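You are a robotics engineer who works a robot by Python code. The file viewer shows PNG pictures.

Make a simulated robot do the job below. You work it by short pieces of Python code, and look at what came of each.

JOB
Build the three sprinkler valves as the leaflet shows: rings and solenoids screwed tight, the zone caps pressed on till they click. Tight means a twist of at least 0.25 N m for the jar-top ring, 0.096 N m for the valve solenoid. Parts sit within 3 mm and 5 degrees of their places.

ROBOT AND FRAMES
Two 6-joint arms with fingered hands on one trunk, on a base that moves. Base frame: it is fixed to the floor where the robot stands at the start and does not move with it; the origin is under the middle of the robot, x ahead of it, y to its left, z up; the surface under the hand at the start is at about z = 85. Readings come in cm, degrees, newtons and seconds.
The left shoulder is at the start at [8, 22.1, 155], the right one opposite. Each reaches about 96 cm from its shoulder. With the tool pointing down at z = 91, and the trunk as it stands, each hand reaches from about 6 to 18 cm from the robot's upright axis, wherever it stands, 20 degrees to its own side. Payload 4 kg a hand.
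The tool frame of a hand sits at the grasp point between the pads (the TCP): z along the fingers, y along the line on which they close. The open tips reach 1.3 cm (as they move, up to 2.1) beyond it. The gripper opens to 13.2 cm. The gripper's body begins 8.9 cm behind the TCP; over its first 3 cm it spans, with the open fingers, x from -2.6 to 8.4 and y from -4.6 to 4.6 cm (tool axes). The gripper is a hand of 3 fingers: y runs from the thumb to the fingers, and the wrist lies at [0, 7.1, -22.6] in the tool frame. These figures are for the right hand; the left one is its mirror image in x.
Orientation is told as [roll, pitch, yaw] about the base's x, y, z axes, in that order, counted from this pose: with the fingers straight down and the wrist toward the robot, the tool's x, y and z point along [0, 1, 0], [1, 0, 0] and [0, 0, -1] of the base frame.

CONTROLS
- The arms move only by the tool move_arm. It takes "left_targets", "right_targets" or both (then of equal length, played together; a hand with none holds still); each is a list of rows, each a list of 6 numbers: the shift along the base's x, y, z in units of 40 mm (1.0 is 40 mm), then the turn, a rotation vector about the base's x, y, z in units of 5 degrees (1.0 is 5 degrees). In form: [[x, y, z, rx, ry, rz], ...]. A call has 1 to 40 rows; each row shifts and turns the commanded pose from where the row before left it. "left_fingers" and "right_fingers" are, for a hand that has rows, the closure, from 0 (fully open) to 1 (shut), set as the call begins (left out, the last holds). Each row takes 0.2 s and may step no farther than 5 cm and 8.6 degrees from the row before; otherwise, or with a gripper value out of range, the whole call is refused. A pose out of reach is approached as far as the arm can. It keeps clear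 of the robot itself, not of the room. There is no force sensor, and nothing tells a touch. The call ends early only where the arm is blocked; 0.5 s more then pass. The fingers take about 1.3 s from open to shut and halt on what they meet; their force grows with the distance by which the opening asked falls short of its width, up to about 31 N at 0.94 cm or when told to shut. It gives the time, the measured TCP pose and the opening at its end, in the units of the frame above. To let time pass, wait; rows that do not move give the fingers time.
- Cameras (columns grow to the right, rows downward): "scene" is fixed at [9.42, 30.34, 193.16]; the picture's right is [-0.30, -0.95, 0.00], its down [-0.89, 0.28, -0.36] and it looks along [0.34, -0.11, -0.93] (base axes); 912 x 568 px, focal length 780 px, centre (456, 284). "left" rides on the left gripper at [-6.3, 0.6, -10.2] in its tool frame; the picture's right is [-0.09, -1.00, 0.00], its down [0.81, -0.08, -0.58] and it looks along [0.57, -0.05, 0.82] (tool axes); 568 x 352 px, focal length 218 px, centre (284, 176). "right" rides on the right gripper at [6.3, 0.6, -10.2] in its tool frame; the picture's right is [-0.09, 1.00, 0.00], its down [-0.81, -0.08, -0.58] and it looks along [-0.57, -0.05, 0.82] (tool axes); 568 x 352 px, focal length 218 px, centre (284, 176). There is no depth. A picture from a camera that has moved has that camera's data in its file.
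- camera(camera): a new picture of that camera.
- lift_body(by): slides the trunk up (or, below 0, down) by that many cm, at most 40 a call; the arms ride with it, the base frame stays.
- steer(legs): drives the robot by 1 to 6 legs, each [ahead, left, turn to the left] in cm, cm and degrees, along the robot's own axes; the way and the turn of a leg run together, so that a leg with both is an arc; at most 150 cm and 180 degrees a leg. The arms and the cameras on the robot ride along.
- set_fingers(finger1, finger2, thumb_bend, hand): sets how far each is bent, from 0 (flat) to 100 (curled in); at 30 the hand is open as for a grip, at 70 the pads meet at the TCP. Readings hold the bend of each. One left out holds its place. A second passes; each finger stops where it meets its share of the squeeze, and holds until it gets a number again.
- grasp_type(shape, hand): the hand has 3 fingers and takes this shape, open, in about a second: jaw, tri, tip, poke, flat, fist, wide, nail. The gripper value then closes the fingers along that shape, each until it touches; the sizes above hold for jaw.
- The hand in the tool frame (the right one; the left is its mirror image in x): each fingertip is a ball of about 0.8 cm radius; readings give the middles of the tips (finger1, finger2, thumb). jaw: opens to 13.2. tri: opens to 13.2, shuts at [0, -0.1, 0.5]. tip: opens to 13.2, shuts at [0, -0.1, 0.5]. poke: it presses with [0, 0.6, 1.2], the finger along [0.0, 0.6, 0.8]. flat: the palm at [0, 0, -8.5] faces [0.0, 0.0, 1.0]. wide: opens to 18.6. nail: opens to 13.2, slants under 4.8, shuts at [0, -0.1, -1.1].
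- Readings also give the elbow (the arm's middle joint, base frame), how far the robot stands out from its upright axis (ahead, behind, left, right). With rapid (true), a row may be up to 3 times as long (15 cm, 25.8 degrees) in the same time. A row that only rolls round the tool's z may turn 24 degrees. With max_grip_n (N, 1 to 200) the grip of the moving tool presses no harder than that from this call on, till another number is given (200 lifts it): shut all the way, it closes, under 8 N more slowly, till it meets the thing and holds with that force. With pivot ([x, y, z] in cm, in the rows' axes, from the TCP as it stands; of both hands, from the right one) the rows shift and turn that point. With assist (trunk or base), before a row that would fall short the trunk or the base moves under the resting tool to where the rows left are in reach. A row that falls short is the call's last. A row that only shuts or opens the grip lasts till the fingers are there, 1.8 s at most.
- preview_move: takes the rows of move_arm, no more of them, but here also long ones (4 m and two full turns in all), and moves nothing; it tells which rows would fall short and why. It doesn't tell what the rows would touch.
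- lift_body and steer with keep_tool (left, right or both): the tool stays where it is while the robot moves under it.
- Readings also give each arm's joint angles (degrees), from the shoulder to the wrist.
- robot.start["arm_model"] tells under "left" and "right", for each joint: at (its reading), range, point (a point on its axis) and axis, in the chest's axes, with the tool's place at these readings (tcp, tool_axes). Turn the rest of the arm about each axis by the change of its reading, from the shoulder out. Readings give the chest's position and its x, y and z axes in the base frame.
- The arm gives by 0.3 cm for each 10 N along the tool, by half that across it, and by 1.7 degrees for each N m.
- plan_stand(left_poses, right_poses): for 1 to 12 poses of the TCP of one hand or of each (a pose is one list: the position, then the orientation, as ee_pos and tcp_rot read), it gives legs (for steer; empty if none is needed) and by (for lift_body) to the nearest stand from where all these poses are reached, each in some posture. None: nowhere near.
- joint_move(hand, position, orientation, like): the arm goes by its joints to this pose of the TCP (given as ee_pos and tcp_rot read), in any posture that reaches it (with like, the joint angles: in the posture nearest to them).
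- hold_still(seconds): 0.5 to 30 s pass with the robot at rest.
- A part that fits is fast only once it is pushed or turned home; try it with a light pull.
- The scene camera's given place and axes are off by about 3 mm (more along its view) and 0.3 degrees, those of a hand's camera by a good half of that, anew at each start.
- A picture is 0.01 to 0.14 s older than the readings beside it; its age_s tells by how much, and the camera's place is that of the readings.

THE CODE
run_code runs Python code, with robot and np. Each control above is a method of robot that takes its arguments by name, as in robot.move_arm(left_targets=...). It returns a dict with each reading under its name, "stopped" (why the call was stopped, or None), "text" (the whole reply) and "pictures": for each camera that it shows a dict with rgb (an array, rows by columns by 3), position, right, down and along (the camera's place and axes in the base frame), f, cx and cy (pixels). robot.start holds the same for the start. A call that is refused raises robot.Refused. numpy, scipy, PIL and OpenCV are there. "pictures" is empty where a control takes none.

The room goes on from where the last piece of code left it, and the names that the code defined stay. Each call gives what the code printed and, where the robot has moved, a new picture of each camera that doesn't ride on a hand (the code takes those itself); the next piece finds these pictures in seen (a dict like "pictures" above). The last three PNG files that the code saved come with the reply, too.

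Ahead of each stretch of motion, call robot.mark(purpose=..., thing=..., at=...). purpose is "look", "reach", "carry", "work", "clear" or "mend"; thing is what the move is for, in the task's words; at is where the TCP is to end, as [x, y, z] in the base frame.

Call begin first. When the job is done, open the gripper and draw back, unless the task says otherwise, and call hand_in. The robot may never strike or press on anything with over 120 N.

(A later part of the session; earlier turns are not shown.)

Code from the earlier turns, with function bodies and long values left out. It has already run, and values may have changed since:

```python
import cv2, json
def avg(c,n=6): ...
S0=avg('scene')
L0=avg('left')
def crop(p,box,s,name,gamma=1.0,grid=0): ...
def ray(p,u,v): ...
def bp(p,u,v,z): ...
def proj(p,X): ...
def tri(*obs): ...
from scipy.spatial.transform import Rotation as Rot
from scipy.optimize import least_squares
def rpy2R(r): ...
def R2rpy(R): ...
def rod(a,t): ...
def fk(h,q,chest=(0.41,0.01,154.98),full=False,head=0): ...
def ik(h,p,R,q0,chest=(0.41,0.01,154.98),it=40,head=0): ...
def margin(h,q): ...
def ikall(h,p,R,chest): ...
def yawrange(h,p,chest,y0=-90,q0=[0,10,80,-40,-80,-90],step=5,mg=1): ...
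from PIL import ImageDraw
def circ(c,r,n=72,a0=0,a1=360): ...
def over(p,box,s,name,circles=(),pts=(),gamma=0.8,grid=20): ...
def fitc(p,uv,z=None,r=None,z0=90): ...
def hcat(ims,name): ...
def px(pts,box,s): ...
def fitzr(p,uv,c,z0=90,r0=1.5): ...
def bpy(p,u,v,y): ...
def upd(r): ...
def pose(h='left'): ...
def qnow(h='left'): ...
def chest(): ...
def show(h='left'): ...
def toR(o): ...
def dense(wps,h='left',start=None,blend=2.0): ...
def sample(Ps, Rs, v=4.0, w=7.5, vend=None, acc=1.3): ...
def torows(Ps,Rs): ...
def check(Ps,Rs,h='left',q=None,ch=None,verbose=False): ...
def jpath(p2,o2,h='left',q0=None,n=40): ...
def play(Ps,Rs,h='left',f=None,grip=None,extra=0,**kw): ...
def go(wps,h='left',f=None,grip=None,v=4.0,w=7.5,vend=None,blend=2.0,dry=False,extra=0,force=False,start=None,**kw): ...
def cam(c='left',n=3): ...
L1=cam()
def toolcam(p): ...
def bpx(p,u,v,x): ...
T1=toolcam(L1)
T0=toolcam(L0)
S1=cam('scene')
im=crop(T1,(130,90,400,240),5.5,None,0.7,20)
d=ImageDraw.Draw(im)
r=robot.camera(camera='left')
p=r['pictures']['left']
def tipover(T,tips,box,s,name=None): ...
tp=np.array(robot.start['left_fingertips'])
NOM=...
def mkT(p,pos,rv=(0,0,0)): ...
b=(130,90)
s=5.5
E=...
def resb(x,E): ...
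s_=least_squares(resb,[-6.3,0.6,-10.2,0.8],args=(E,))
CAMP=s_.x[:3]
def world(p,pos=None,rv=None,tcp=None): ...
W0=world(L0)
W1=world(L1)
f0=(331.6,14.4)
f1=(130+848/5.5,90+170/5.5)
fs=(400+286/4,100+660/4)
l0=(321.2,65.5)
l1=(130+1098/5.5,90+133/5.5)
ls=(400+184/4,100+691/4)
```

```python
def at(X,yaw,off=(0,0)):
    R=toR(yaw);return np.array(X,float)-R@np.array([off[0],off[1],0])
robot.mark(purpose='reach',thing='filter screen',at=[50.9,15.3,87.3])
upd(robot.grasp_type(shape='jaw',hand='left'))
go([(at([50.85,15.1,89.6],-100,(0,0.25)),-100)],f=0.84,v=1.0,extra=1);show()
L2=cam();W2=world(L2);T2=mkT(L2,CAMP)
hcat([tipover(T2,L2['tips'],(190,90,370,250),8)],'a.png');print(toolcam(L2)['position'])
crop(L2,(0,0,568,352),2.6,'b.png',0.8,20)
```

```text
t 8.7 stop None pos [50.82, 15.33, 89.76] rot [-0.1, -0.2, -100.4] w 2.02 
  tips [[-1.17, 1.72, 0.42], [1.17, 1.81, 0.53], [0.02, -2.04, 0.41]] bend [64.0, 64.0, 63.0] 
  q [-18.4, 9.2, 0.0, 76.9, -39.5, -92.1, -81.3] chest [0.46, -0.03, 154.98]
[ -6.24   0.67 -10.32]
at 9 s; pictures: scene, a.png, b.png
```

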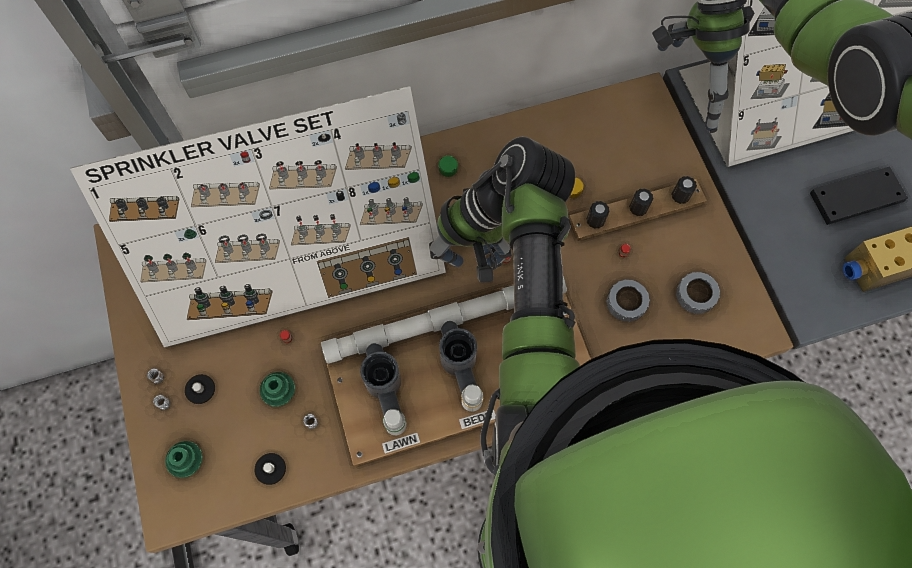

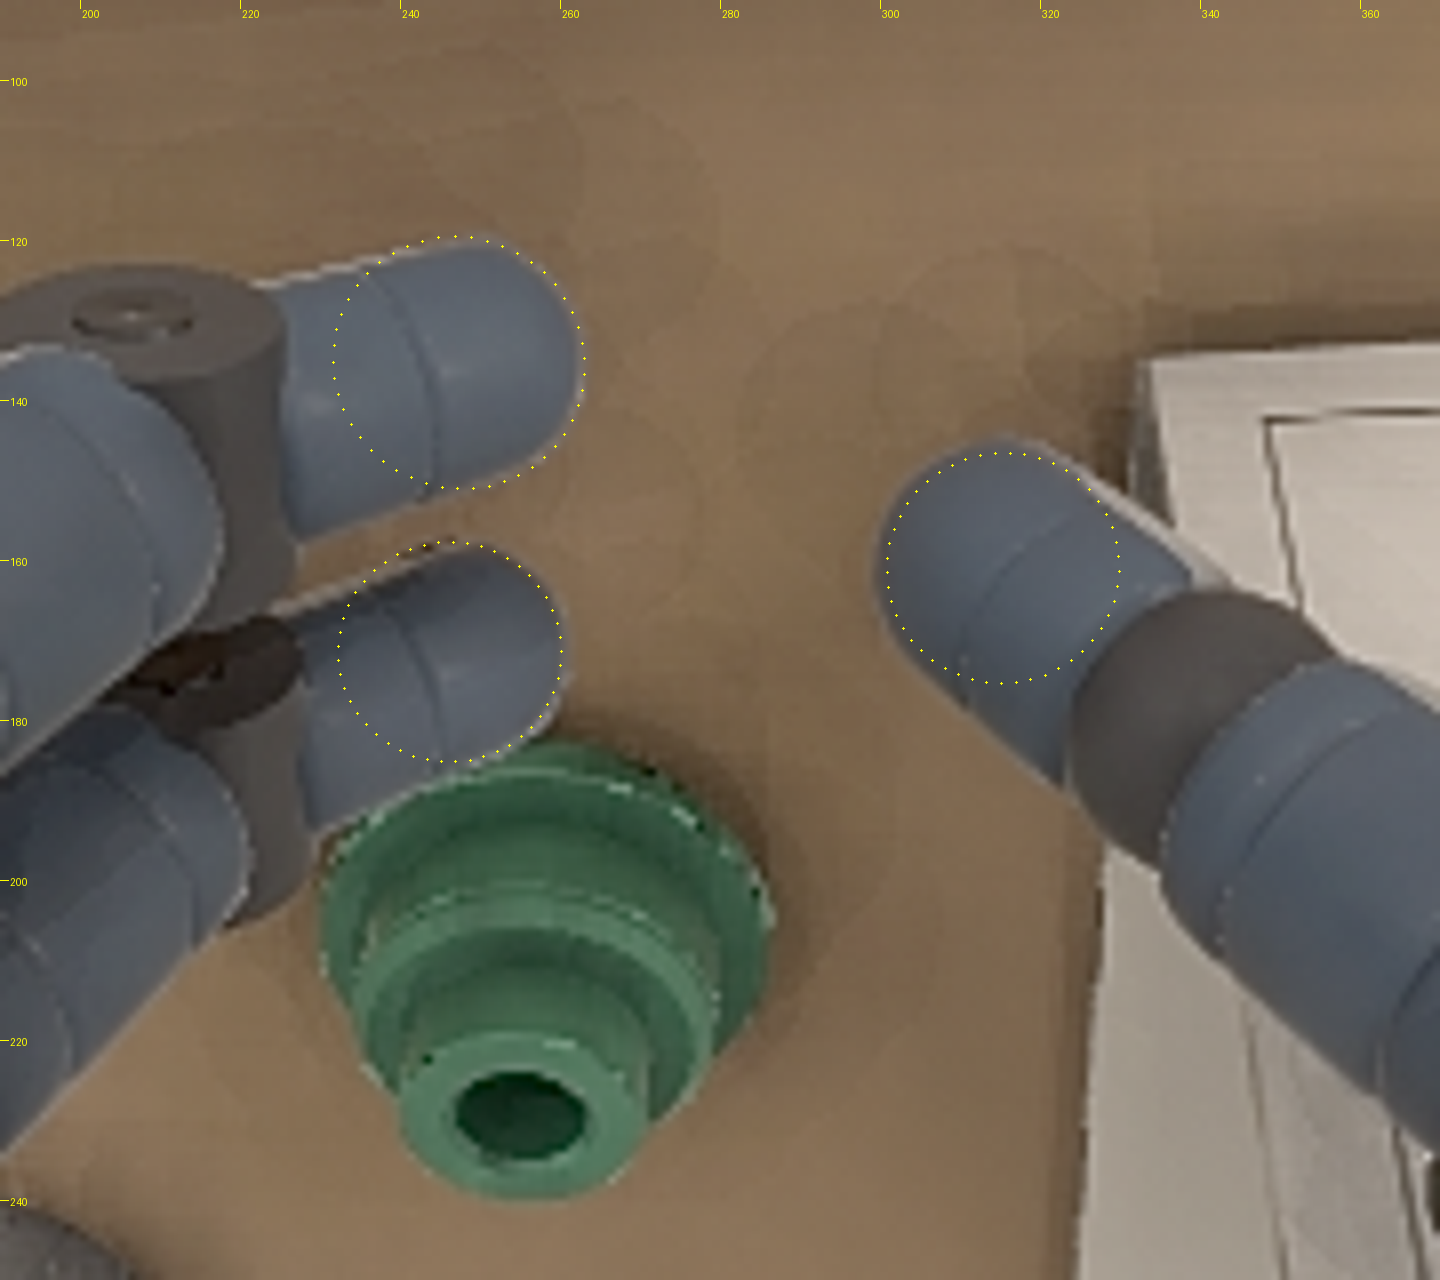

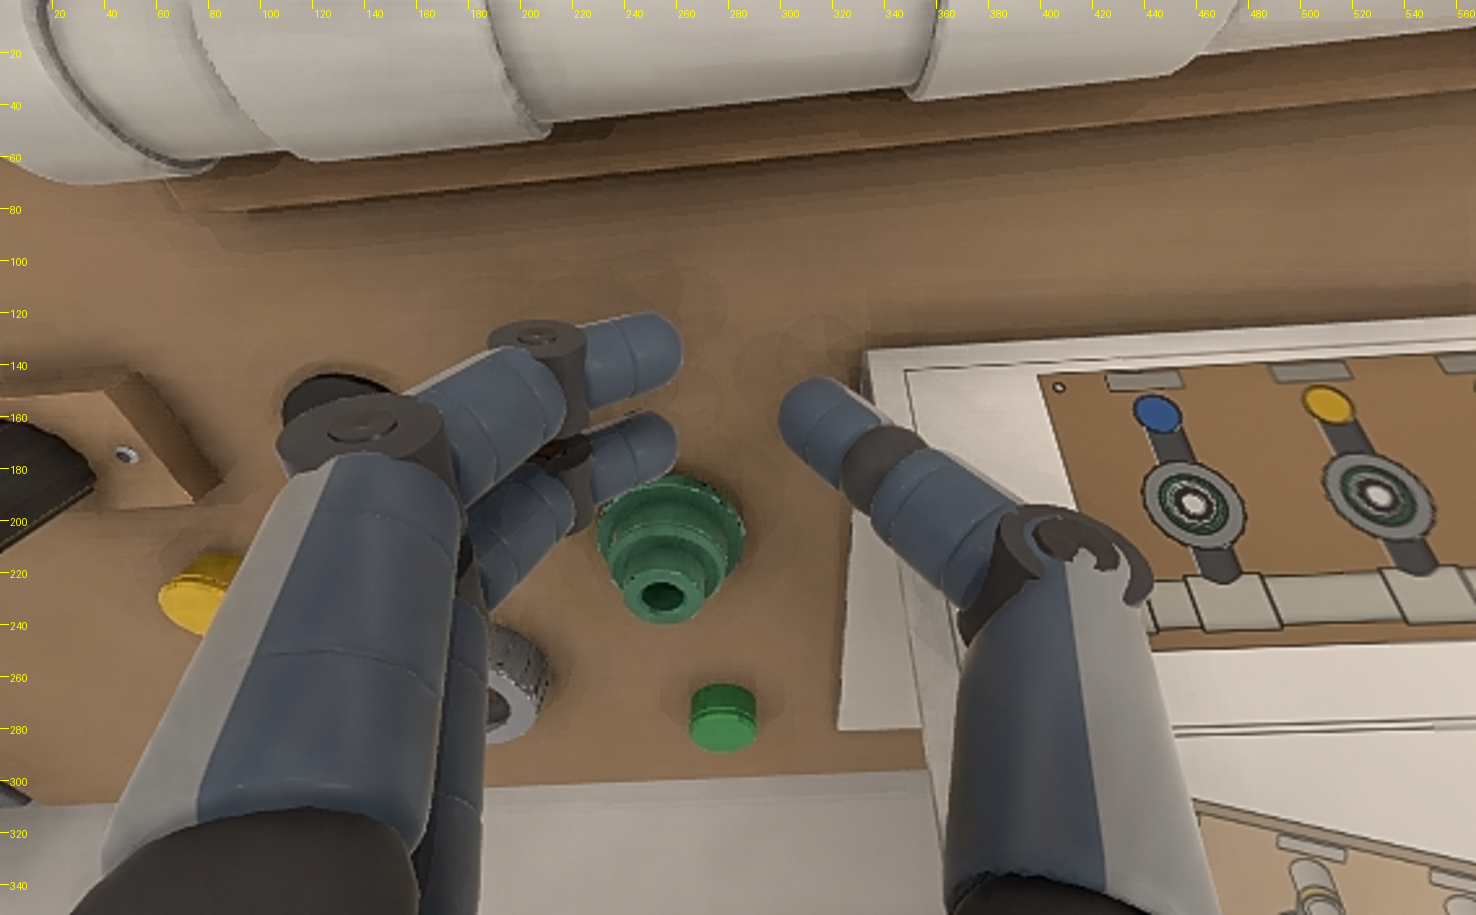

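```python
S2=cam('scene');L2b=cam()
print(proj(W2,[50.85,15.1,87.1]))
hcat([crop(S1,(430,220,530,310),8,None,0.8,20),crop(S2,(430,220,530,310),8,None,0.8,20)],'a.png')
crop(L2b,(0,0,568,352),2.6,'b.png',0.6,20)
crop(S2,(100,100,760,500),2.3,'c.png',0.8,20)
```

```text
[276.14 140.68]
at 9 s; pictures: a.png, b.png, c.png
```

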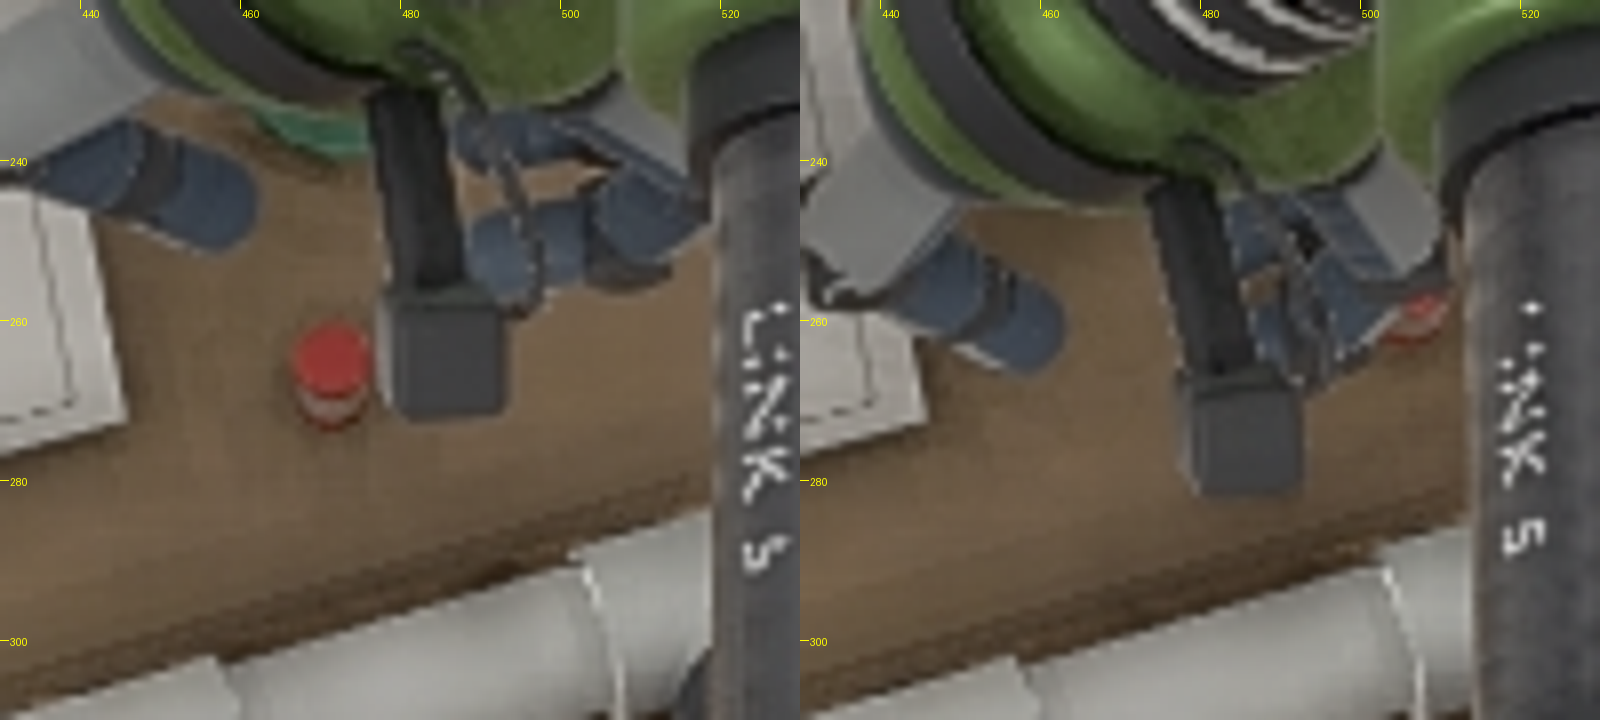

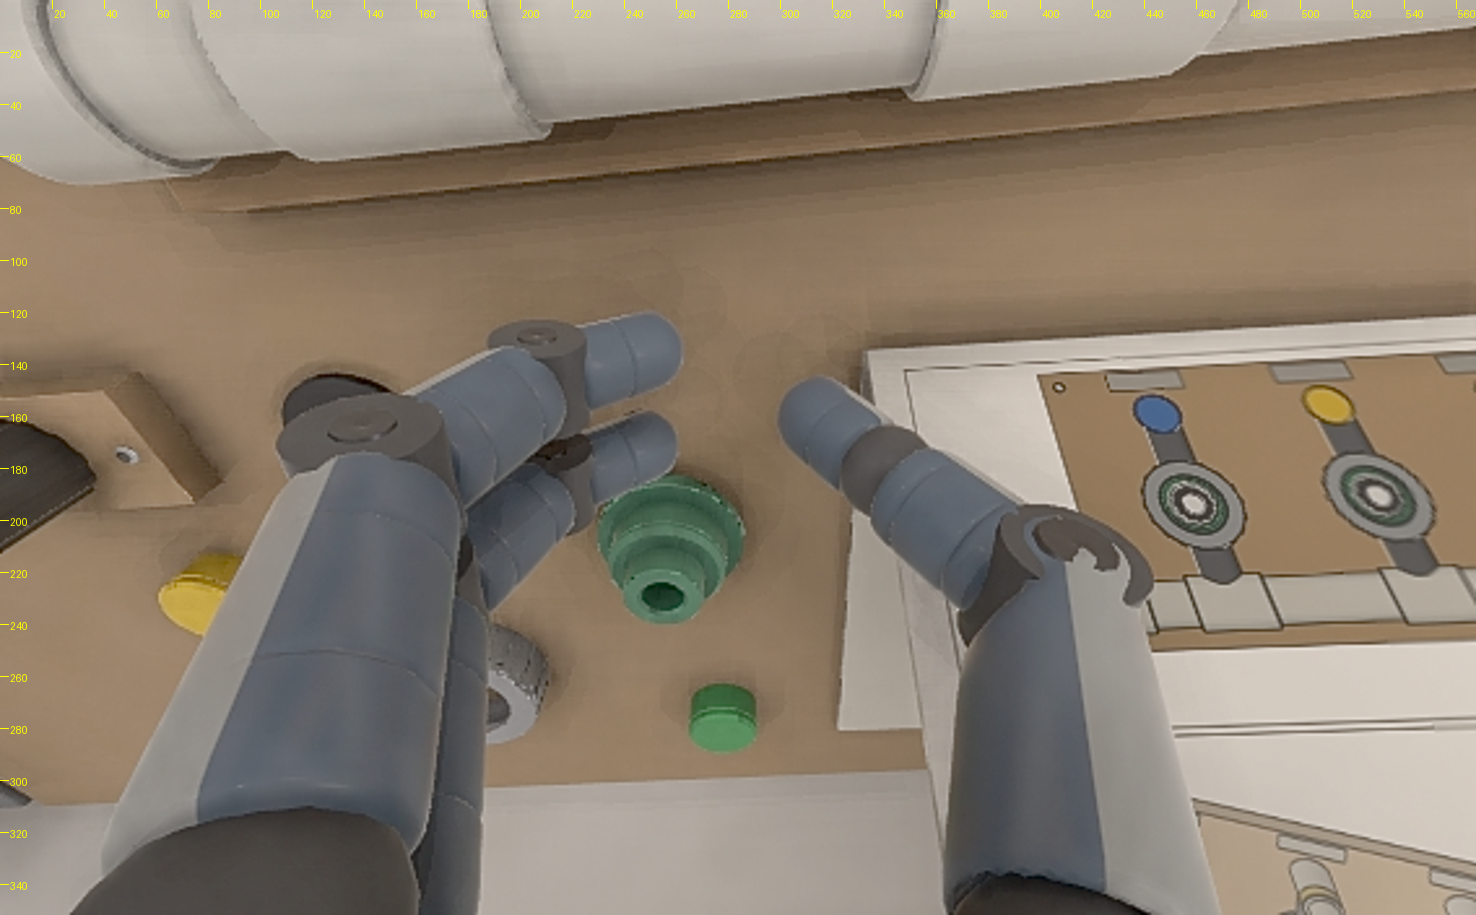

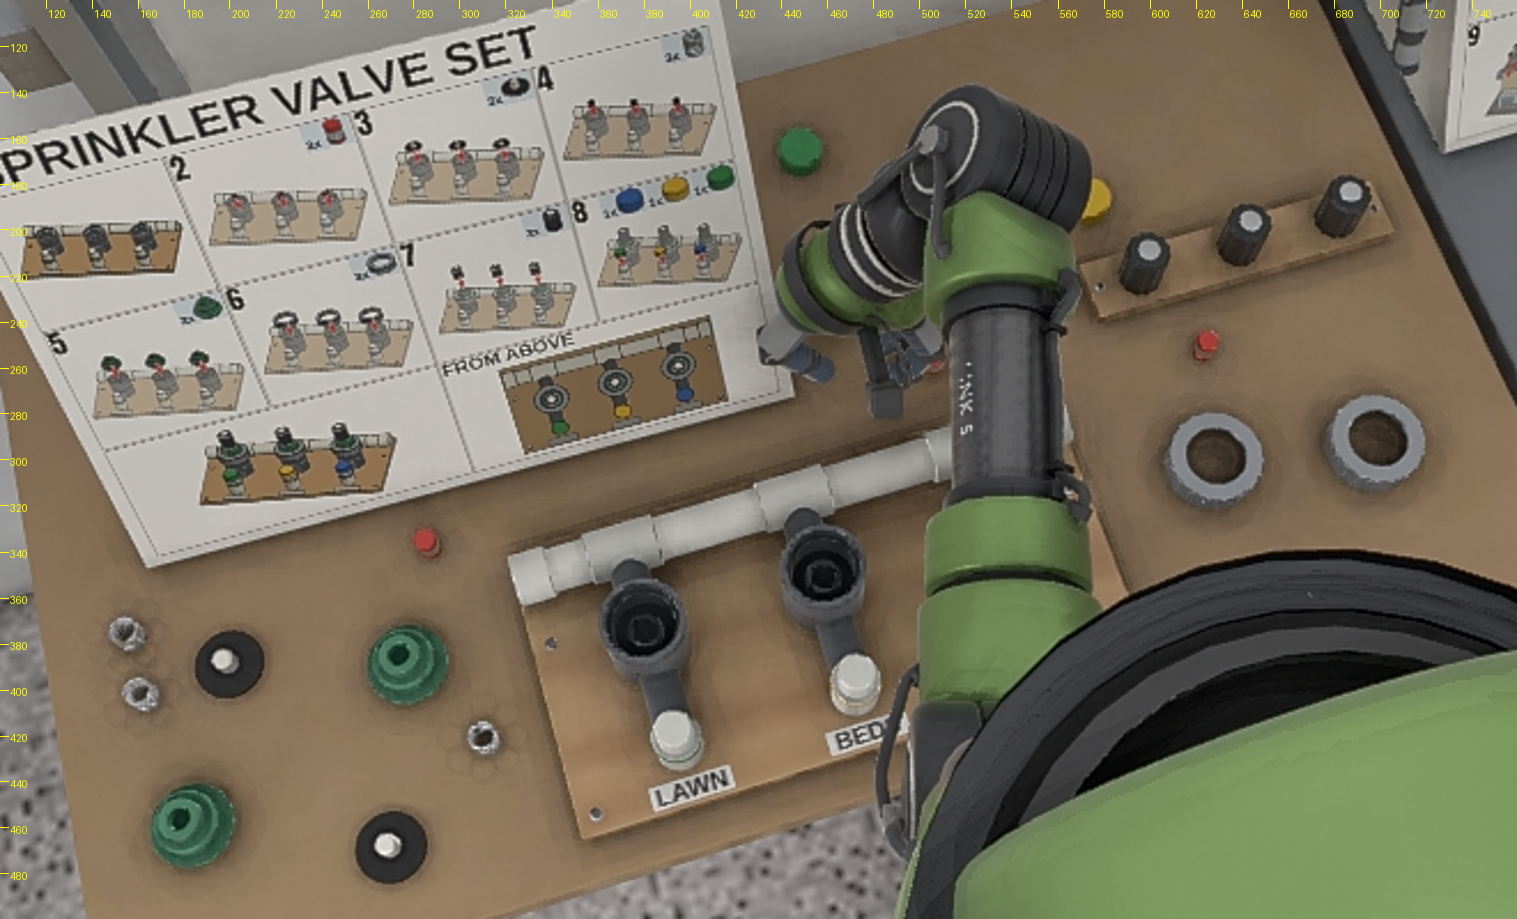

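```python
X=bp(S2,506.7,254.2,87.1)+np.array([0.1,0.05,0]);print(X)
robot.mark(purpose='reach',thing='filter screen',at=[X[0],X[1],87.3])
go([(at([X[0],X[1],89.6],-100,(0,0.25)),-100)],v=2.0);show()
L3=cam();W3=world(L3);T3=mkT(L3,CAMP)
tipover(T3,L3['tips'],(190,90,370,250),8,'a.png');print(toolcam(L3)['position'])
crop(L3,(0,0,568,352),2.6,'b.png',0.8,20)
```

```text
[50.94  9.62 87.1 ]
t 10.1 stop None pos [51.07, 9.86, 89.58] rot [-0.3, 0.0, -99.8] w 2.03 
  tips [[-1.17, 1.72, 0.42], [1.17, 1.81, 0.53], [0.02, -2.04, 0.41]] bend [64.0, 64.0, 64.0] 
  q [-24.8, 12.9, 0.0, 71.7, -38.5, -95.4, -75.0] chest [0.45, -0.04, 155.13]
[ -6.5    0.63 -10.34]
at 10 s; pictures: scene, a.png, b.png
```

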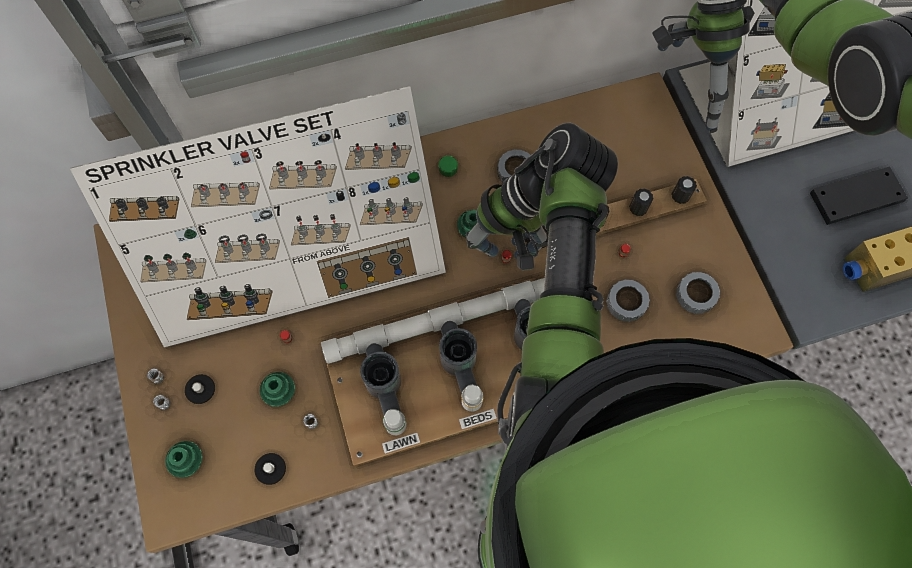

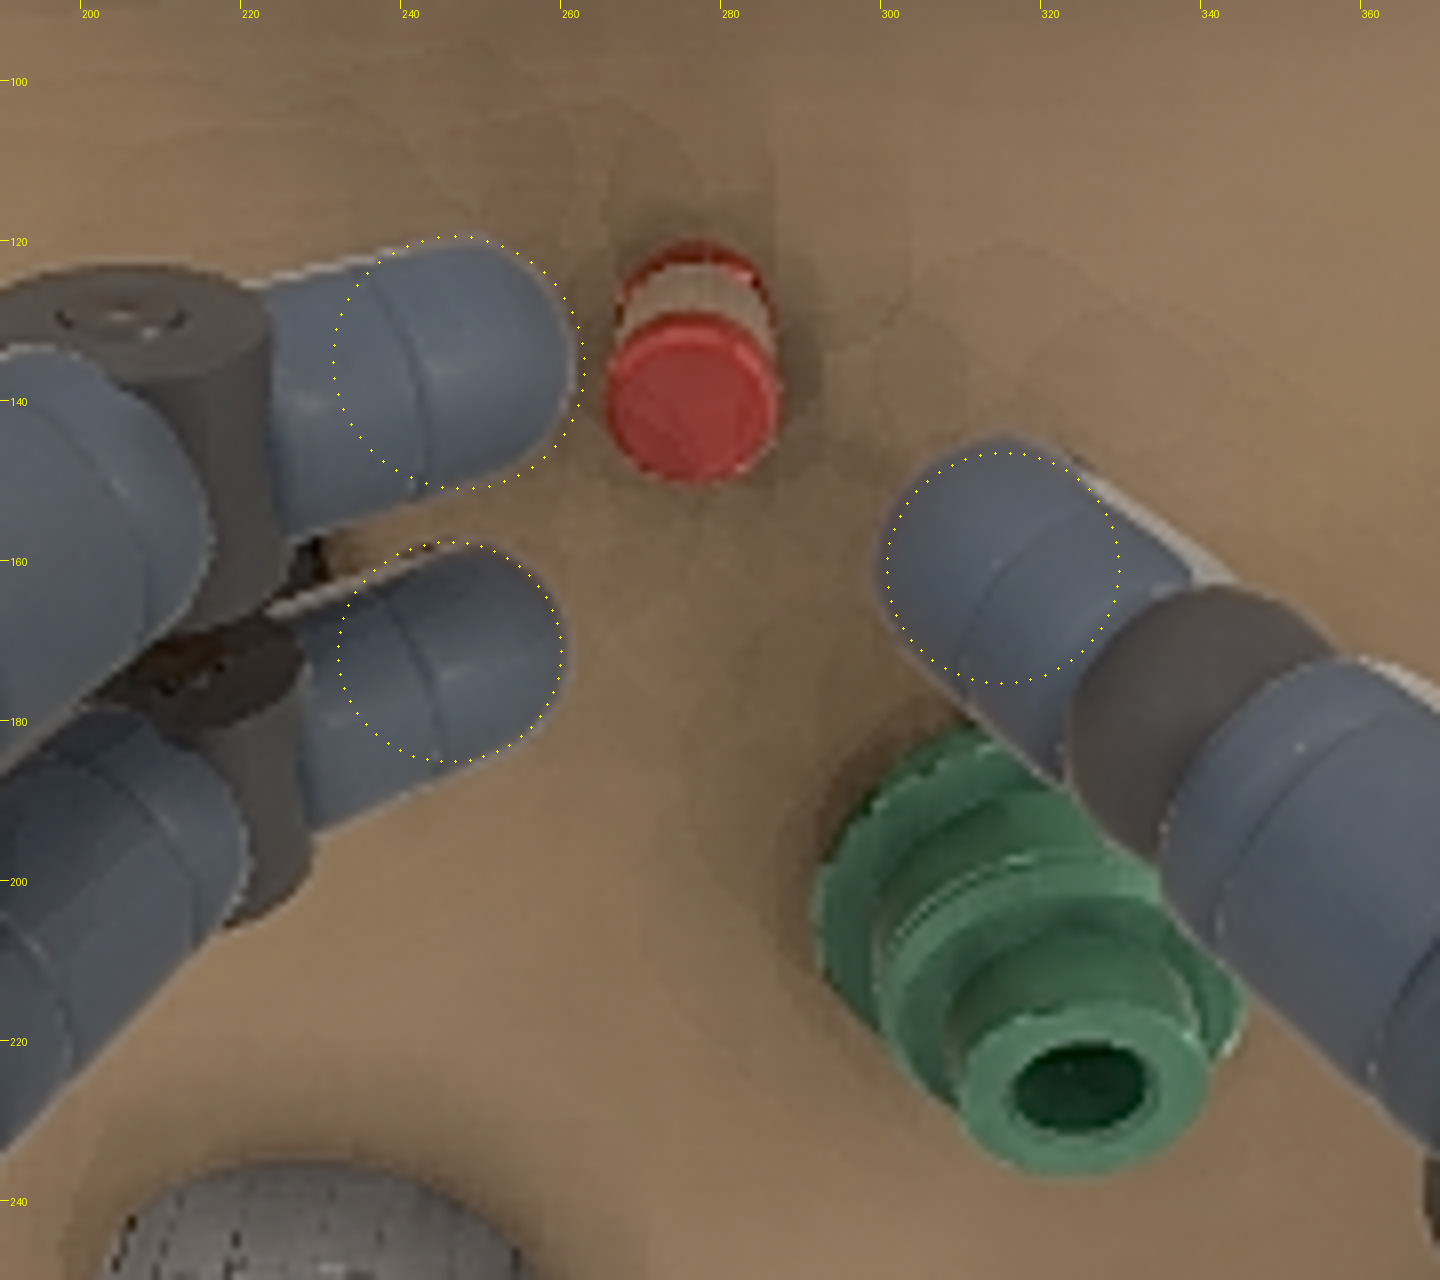

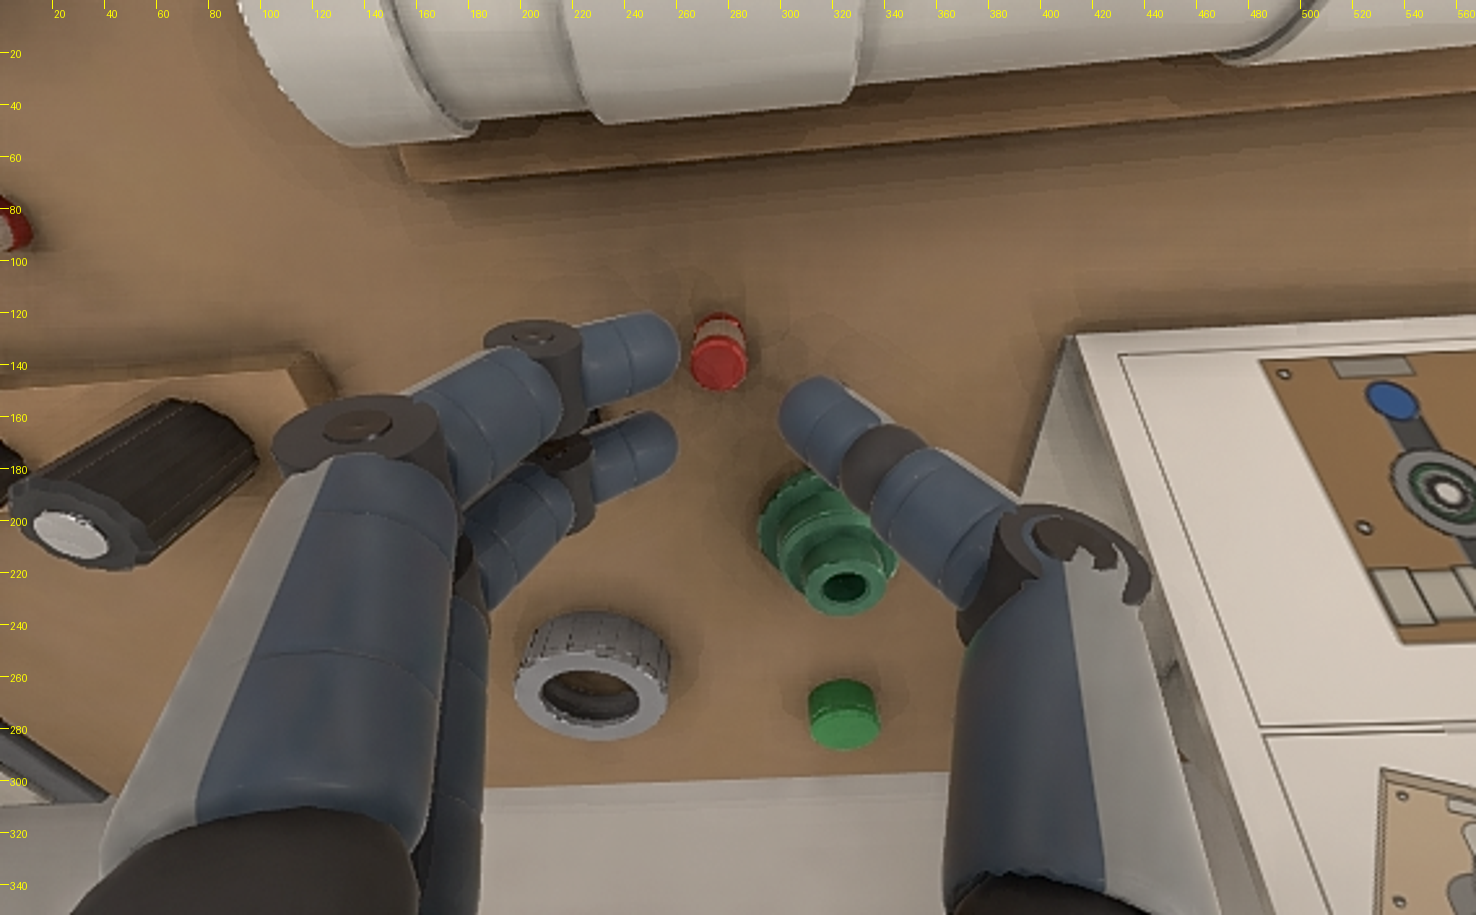

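```python
S3=cam('scene',6)
def blob(p,u,v,rad,tol=0.5,show=False):
    # centroid of the patch with the colour found at (u,v), sub-pixel
    a=p['rgb'].astype(float);k=4
    u0,v0=int(u-rad),int(v-rad);u0=max(u0,0);v0=max(v0,0)
    c=cv2.resize(a[v0:int(v+rad)+1,u0:int(u+rad)+1],None,fx=k,fy=k,interpolation=cv2.INTER_CUBIC)
    iu,iv=int((u-u0)*k),int((v-v0)*k);col=c[iv-3:iv+4,iu-3:iu+4].reshape(-1,3).mean(0)
    D=np.linalg.norm(c-col,axis=2);border=np.median(np.r_[D[0],D[-1],D[:,0],D[:,-1]])
    m=(D<border*tol).astype(np.uint8);n,lab=cv2.connectedComponents(m);m=lab==lab[iv,iu]
    ys,xs=np.nonzero(m);return (u0+(xs.mean()+.5)/k,v0+(ys.mean()+.5)/k)
obs={}
def add(n,view,uv): obs.setdefault(n,{})[view]=tuple(np.round(uv,2))
V={'S':S3,'L0':L0,'L1':L1,'L2':L2,'L3':L3}
for n,d in dict(blue={'S':(398,271.5,5),'L0':(291,135,7),'L1':(421,126,10),'L2':(445,159,12),'L3':(535,154,14)},
                yellow={'S':(371,278.5,5),'L0':(286.5,166,6),'L1':(476,119,10),'L2':(511,155,13)},
                green={'S':(343.7,285.7,5),'L0':(283,192,5),'L1':(533,111,11)},
                hole={'L1':(270.7,197.6,7),'L2':(255,229.5,10),'L3':(325,226,10)}).items():
    for k,a in d.items(): add(n,k,blob(V[k],*a))
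add('sol1','S',blob(S0,600,208.5,7));add('sol1','L3',blob(L3,27,205,19))
add('hole1','S',blob(S0,273.3,384.8,6));add('hole1','L0',blob(L0,342.4,294.3,6))
add('spig1','S',(392.3,417.2));add('spig1','L0',(500,302))
add('screw1','S',(339.5,380));add('screw1','L0',(376,251))
add('corner','S',ls);add('corner','L0',l0);add('corner','L1',l1);add('corner','L2',(190+1140/8,90+358/8))
add('fil_old','S',fs);add('fil_old','L0',f0);add('fil_old','L1',f1)
add('fil1','S',(285,335));add('fil1','L0',(305,251.3))
add('rscrew','S',(578.6,224.6));add('rscrew','L2',(48.3,174.6))
print(obs)
hcat([crop(L3,(400,115,440,150),12,None,.8,10),crop(L3,(140,45,180,80),12,None,.8,10),crop(S3,(490,240,525,275),12,None,.8,10)],'a.png')
hcat([crop(L3,(260,112,295,156),20,None,.8,5),crop(L2,(30,155,70,195),12,None,.8,10)],'b.png')
```

```text
{'blue': {'S': (np.float64(398.13), np.float64(271.66)), 'L0': (np.float64(291.16), np.float64(134.95)), 'L1': (np.float64(421.59), np.float64(126.14)), 'L2': (np.float64(445.64), np.float64(159.47)), 'L3': (np.float64(536.12), np.float64(154.51))}, 'yellow': {'S': (np.float64(371.1), np.float64(279.1)), 'L0': (np.float64(286.59), np.float64(166.55)), 'L1': (np.float64(476.29), np.float64(118.85)), 'L2': (np.float64(511.28), np.float64(155.86))}, 'green': {'S': (np.float64(343.88), np.float64(286.49)), 'L0': (np.float64(283.01), np.float64(192.56)), 'L1': (np.float64(533.73), np.float64(111.63))}, 'hole': {'L1': (np.float64(270.94), np.float64(197.98)), 'L2': (np.float64(254.98), np.float64(229.61)), 'L3': (np.float64(325.15), np.float64(226.0))}, 'sol1': {'S': (np.float64(600.1), np.float64(208.84)), 'L3': (np.float64(27.04), np.float64(206.08))}, 'hole1': {'S': (np.float64(273.5), np.float64(384.99)), 'L0': (np.float64(342.73), np.float64(294.73))}, 'spig1': {'S':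 (np.float64(392.3), np.float64(417.2)), 'L0': (np.int64(500), np.int64(302))}, 'screw1': {'S': (np.float64(339.5), np.float64(380.0)), 'L0': (np.int64(376), np.int64(251))}, 'corner': {'S': (np.float64(446.0), np.float64(272.75)), 'L0': (np.float64(321.2), np.float64(65.5)), 'L1': (np.float64(329.64), np.float64(114.18)), 'L2': (np.float64(332.5), np.float64(134.75))}, 'fil_old': {'S': (np.float64(471.5), np.float64(265.0)), 'L0': (np.float64(331.6), np.float64(14.4)), 'L1': (np.float64(284.18), np.float64(120.91))}, 'fil1': {'S': (np.int64(285), np.int64(335)), 'L0': (np.float64(305.0), np.float64(251.3))}, 'rscrew': {'S': (np.float64(578.6), np.float64(224.6)), 'L2': (np.float64(48.3), np.float64(174.6))}}
at 10 s; pictures: a.png, b.png
```

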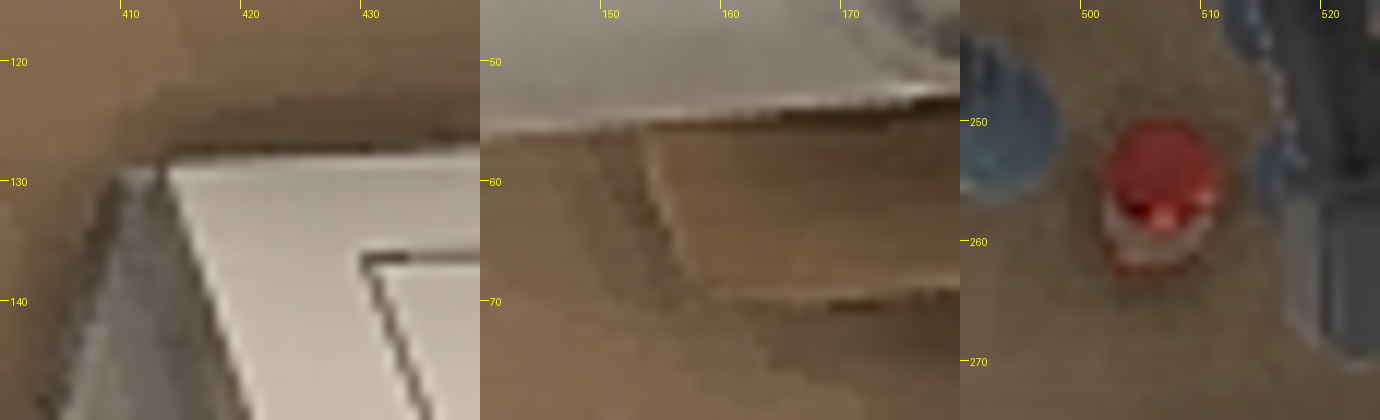

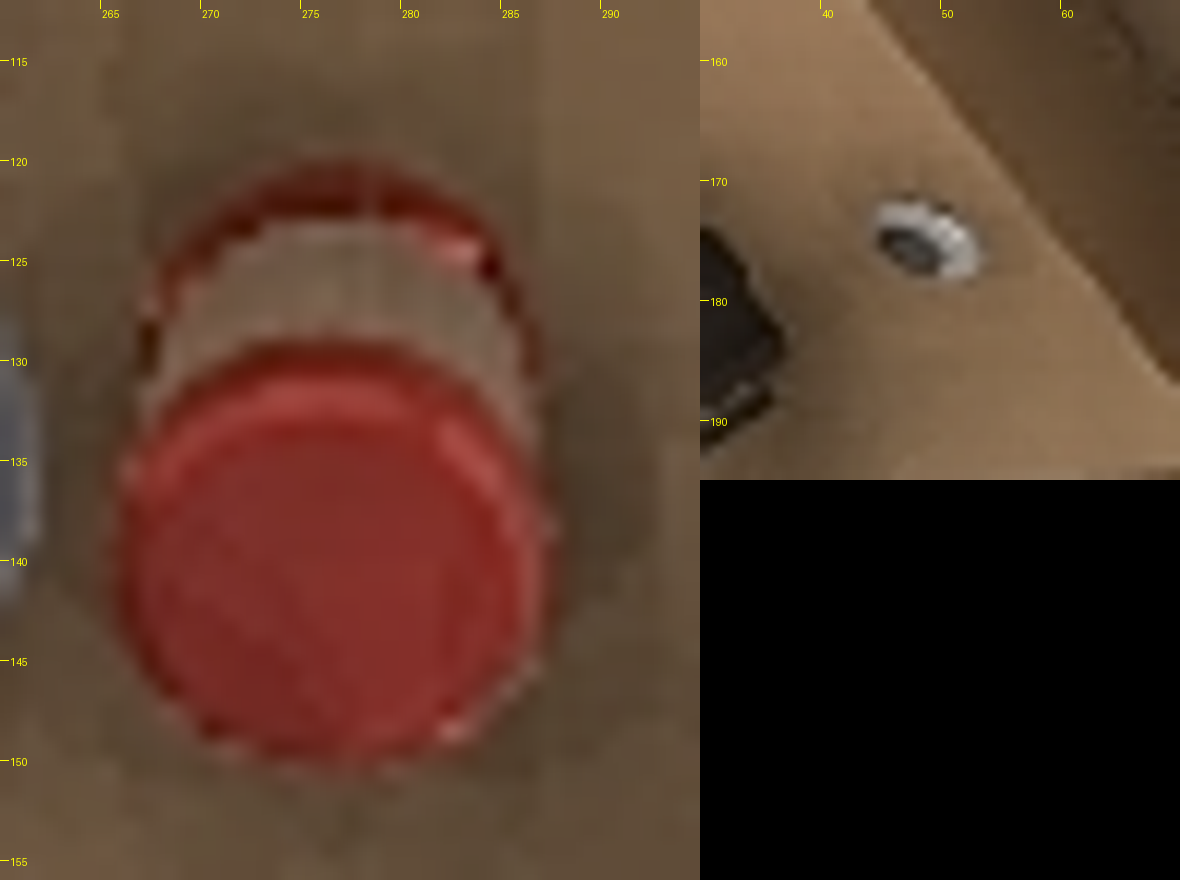

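```python
add('corner','L3',(413.5,128.8));add('corner','L2',(333.3,134.8));add('fil','L3',(276.5,141.2));add('fil','S',(506.8,254.2))
names=list(obs);hv=['L0','L1','L2','L3']
def camof(k,x,V=V):
    if k=='S':
        q=dict(V['S']);Rr=Rot.from_rotvec(x[3:6]).as_matrix();q['position']=V['S']['position']+x[:3]
        for a in NOM:q[a]=Rr@V['S'][a]
        return q
    i=9+6*hv.index(k);p=dict(V[k]);p['R']=Rot.from_rotvec(x[i+3:i+6]).as_matrix()@p['R']
    return world(p,rv=x[6:9],tcp=p['tcp']+x[i:i+3])
n0=9+6*len(hv)
X0=[]
for n in names:
    X0.append(tri(*[(camof(k,np.zeros(n0)),*uv) for k,uv in obs[n].items()])[0])
def resBA(x):
    o=list(x[:3]/0.3)+list(x[3:6]/0.005)+list(x[6:9]/0.003)
    for j in range(len(hv)):o+=list(x[9+6*j:12+6*j]/0.1)+list(x[12+6*j:15+6*j]/0.003)
    C={k:camof(k,x) for k in ['S']+hv}
    for j,n in enumerate(names):
        for k,uv in obs[n].items():o+=list((proj(C[k],x[n0+3*j:n0+3*j+3])-uv)/0.3)
    return np.array(o)
sol=least_squares(resBA,np.r_[np.zeros(n0),np.ravel(X0)],loss='soft_l1');x=sol.x
print('scene',x[:3],np.degrees(x[3:6]),'mount rot',np.degrees(x[6:9]))
for j,k in enumerate(hv):
    print(k,'dTCP',x[9+6*j:12+6*j],np.degrees(x[12+6*j:15+6*j]),'tcp',V[k]['tcp']+x[9+6*j:12+6*j],'given-derived',V[k]['position']-V[k]['R']@np.array([-6.3,.6,-10.2]))
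for j,n in enumerate(names):print(n,x[n0+3*j:n0+3*j+3])
print(np.round(sol.fun[n0:],1))
```

```text
scene [-0.03 -0.1   0.04] [ 0.11 -0.1  -0.05] mount rot [-0.05 -0.01 -0.02]
L0 dTCP [ 0.04  0.11 -0.02] [-0.    0.05 -0.17] tcp [48.42 22.13 98.65] given-derived [48.14 22.08 98.71]
L1 dTCP [-0.02 -0.03 -0.04] [-0.05  0.    0.13] tcp [50.47 14.92 94.04] given-derived [50.37 14.79 94.02]
L2 dTCP [ 0.06 -0.02  0.  ] [0.01 0.01 0.05] tcp [50.88 15.31 89.76] given-derived [50.87 15.25 89.88]
L3 dTCP [-0.09 -0.01  0.07] [-0.01 -0.03  0.  ] tcp [50.98  9.85 89.65] given-derived [50.87  9.87 89.72]
blue [52.81 25.75 87.77]
yellow [52.91 29.83 87.72]
green [53.   33.88 87.74]
hole [57.67 12.73 88.35]
sol1 [52.57 -5.2  90.16]
hole1 [41.53 46.67 88.5 ]
spig1 [31.68 32.23 91.49]
screw1 [40.09 38.01 86.41]
corner [51.5  18.98 85.6 ]
fil_old [50.84 15.13 87.19]
fil1 [48.61 43.76 86.99]
rscrew [52.62 -2.46 86.31]
fil [50.88  9.67 87.32]
[ 0.3  0.5 -0.4  0.2  0.1 -0.1 -0.1  0.3 -0.1 -0.3 -0.2 -0.   0.3 -0.6  0.2  0.1  0.1 -0.  -0.1 -0.6 -0.2  0.2 -0.1 -0.4  0.2 -0.2 -0.1 -0.2 -0.1  0.4 -0.2
 -0.3 -0.1 -0.1 -0.2 -0.4  0.4 -0.   1.   0.4 -0.4  0.2 -0.  -0.   0.  -0.  -1.9 -1.   0.9  0.  -0.5  0.6 -0.  -0.4  0.2  0.   0.3  0.3 -0.3  0.   0.1 -0.1
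  0.   0.1 -0.1 -0.   0.3  0.6  0.1  0.3 -0.   0.1 -0.1  0.2]
at 10 s; pictures: none, as the robot has not moved
```

```python
def rel(dtool=None,dw=None,v=1.0,**kw):
    p,R=pose();d=np.zeros(3)
    if dtool is not None:d=d+R@np.array(dtool,float)
    if dw is not None:d=d+np.array(dw,float)
    yaw=kw.pop('yaw',None)
    return go([(p+d,R if yaw is None else yaw)],v=v,**kw)
Xt=bp(T3,276.5,141.2,2.5);print(Xt)
rel(Xt-[0,0.2,0.15],yaw=-100);show()
L4=cam();T4=mkT(L4,CAMP)
im=over(T4,(220,110,340,200),12,'a.png',[((0,0.2,0.15),0.7),((0,0.2,1.95),0.7)])
```

```text
[0.03 0.19 2.5 ]
t 11.2 stop None pos [51.1, 9.78, 87.14] rot [0.3, 0.4, -99.8] w 2.03 
  tips [[-1.17, 1.72, 0.42], [1.17, 1.81, 0.53], [0.02, -2.04, 0.41]] bend [64.0, 64.0, 64.0] 
  q [-25.1, 13.8, 0.0, 66.3, -38.8, -91.8, -71.6] chest [0.46, -0.04, 155.13]
at 11 s; pictures: scene, a.png
```

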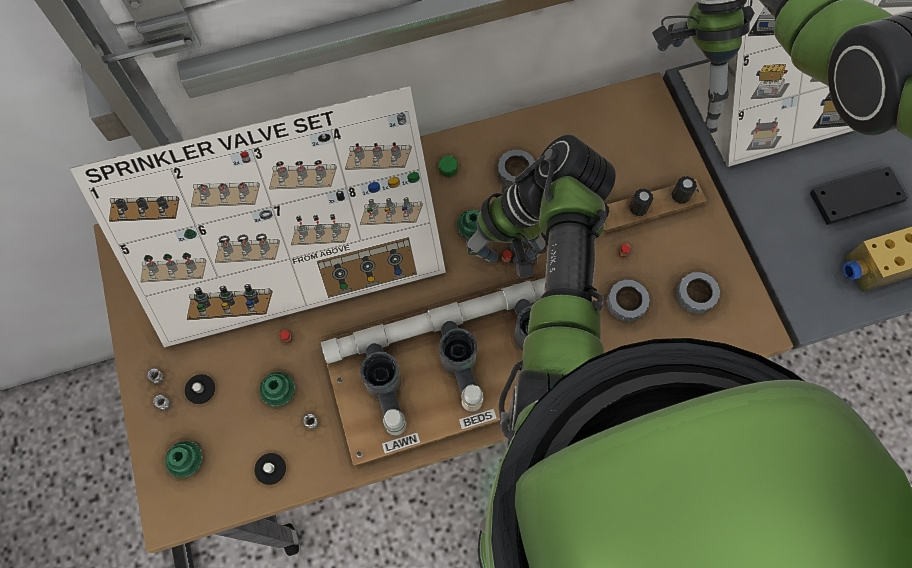

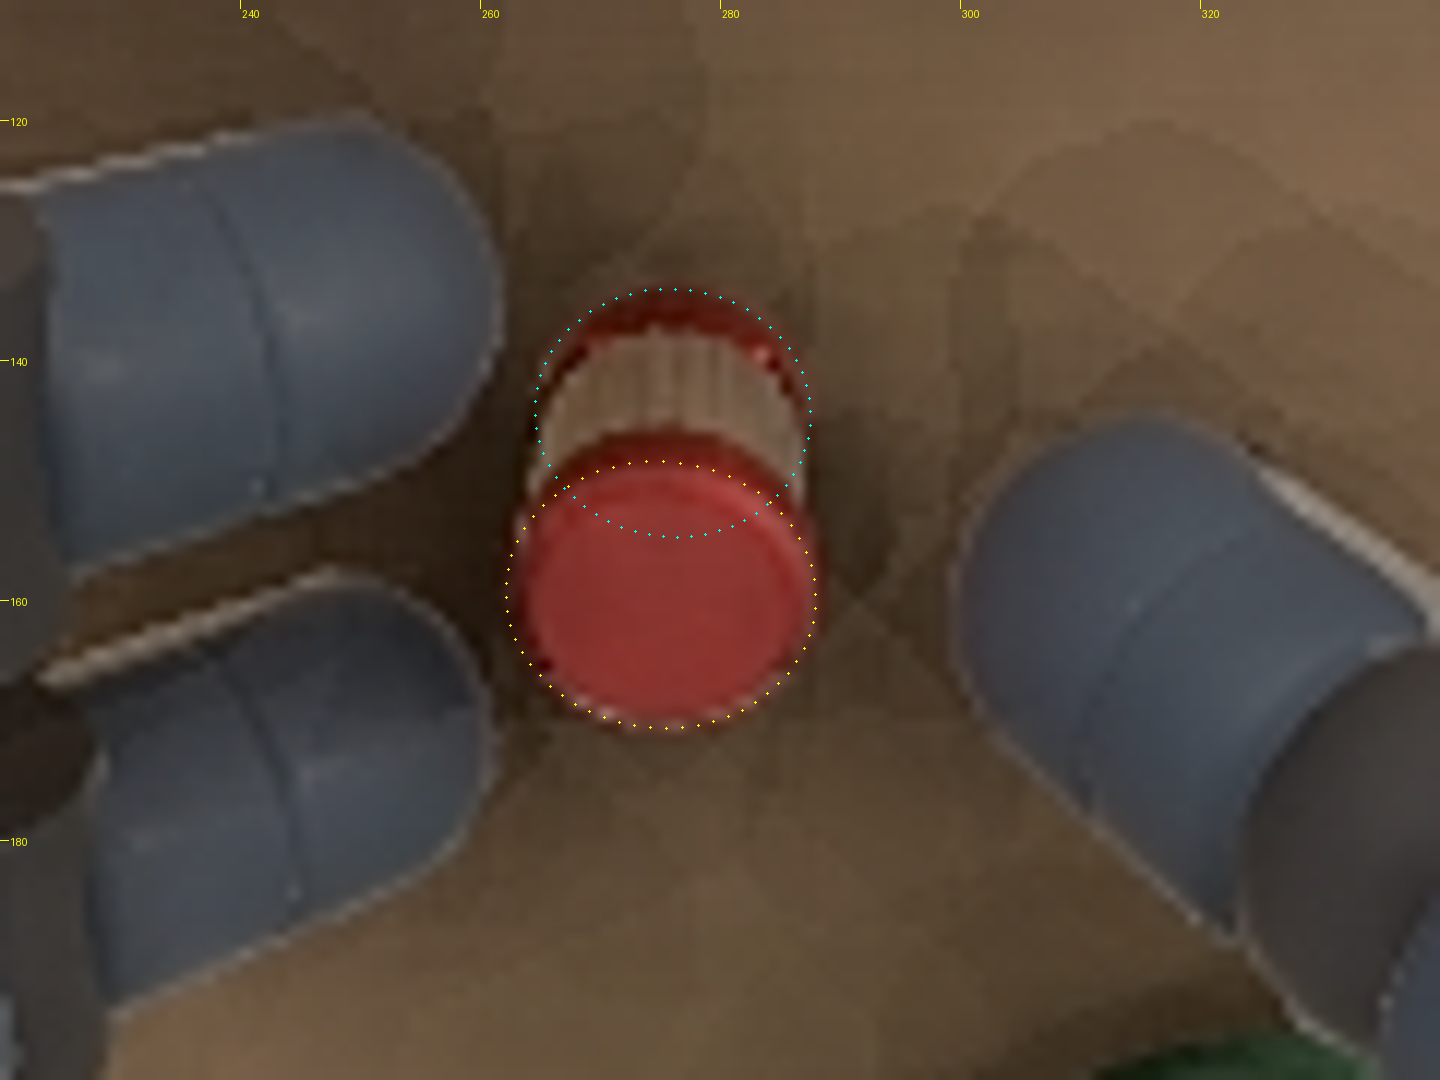

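```python
def grip(f,n=None,h='left',rows=1):
    a={h+'_targets':[[0.]*6]*rows,h+'_fingers':float(f)}
    if n is not None:a['max_grip_n']=n
    return upd(robot.move_arm(**a))
grip(1,4);show()
L5=cam();T5=mkT(L5,CAMP)
im=over(T5,(220,110,340,200),12,'a.png',[((0,0.2,0.15),0.7),((0,0.2,1.95),0.7)])
```

```text
t 12.4 stop None pos [51.1, 9.79, 87.12] rot [0.3, 0.4, -99.8] w 0.38 
  tips [[-1.19, 1.03, 0.5], [1.17, 0.81, 0.56], [0.04, -1.12, 0.32]] bend [68.0, 70.0, 68.0] 
  q [-25.1, 13.8, 0.0, 66.3, -38.8, -91.8, -71.6] chest [0.47, -0.04, 155.13]
at 12 s; pictures: scene, a.png
```

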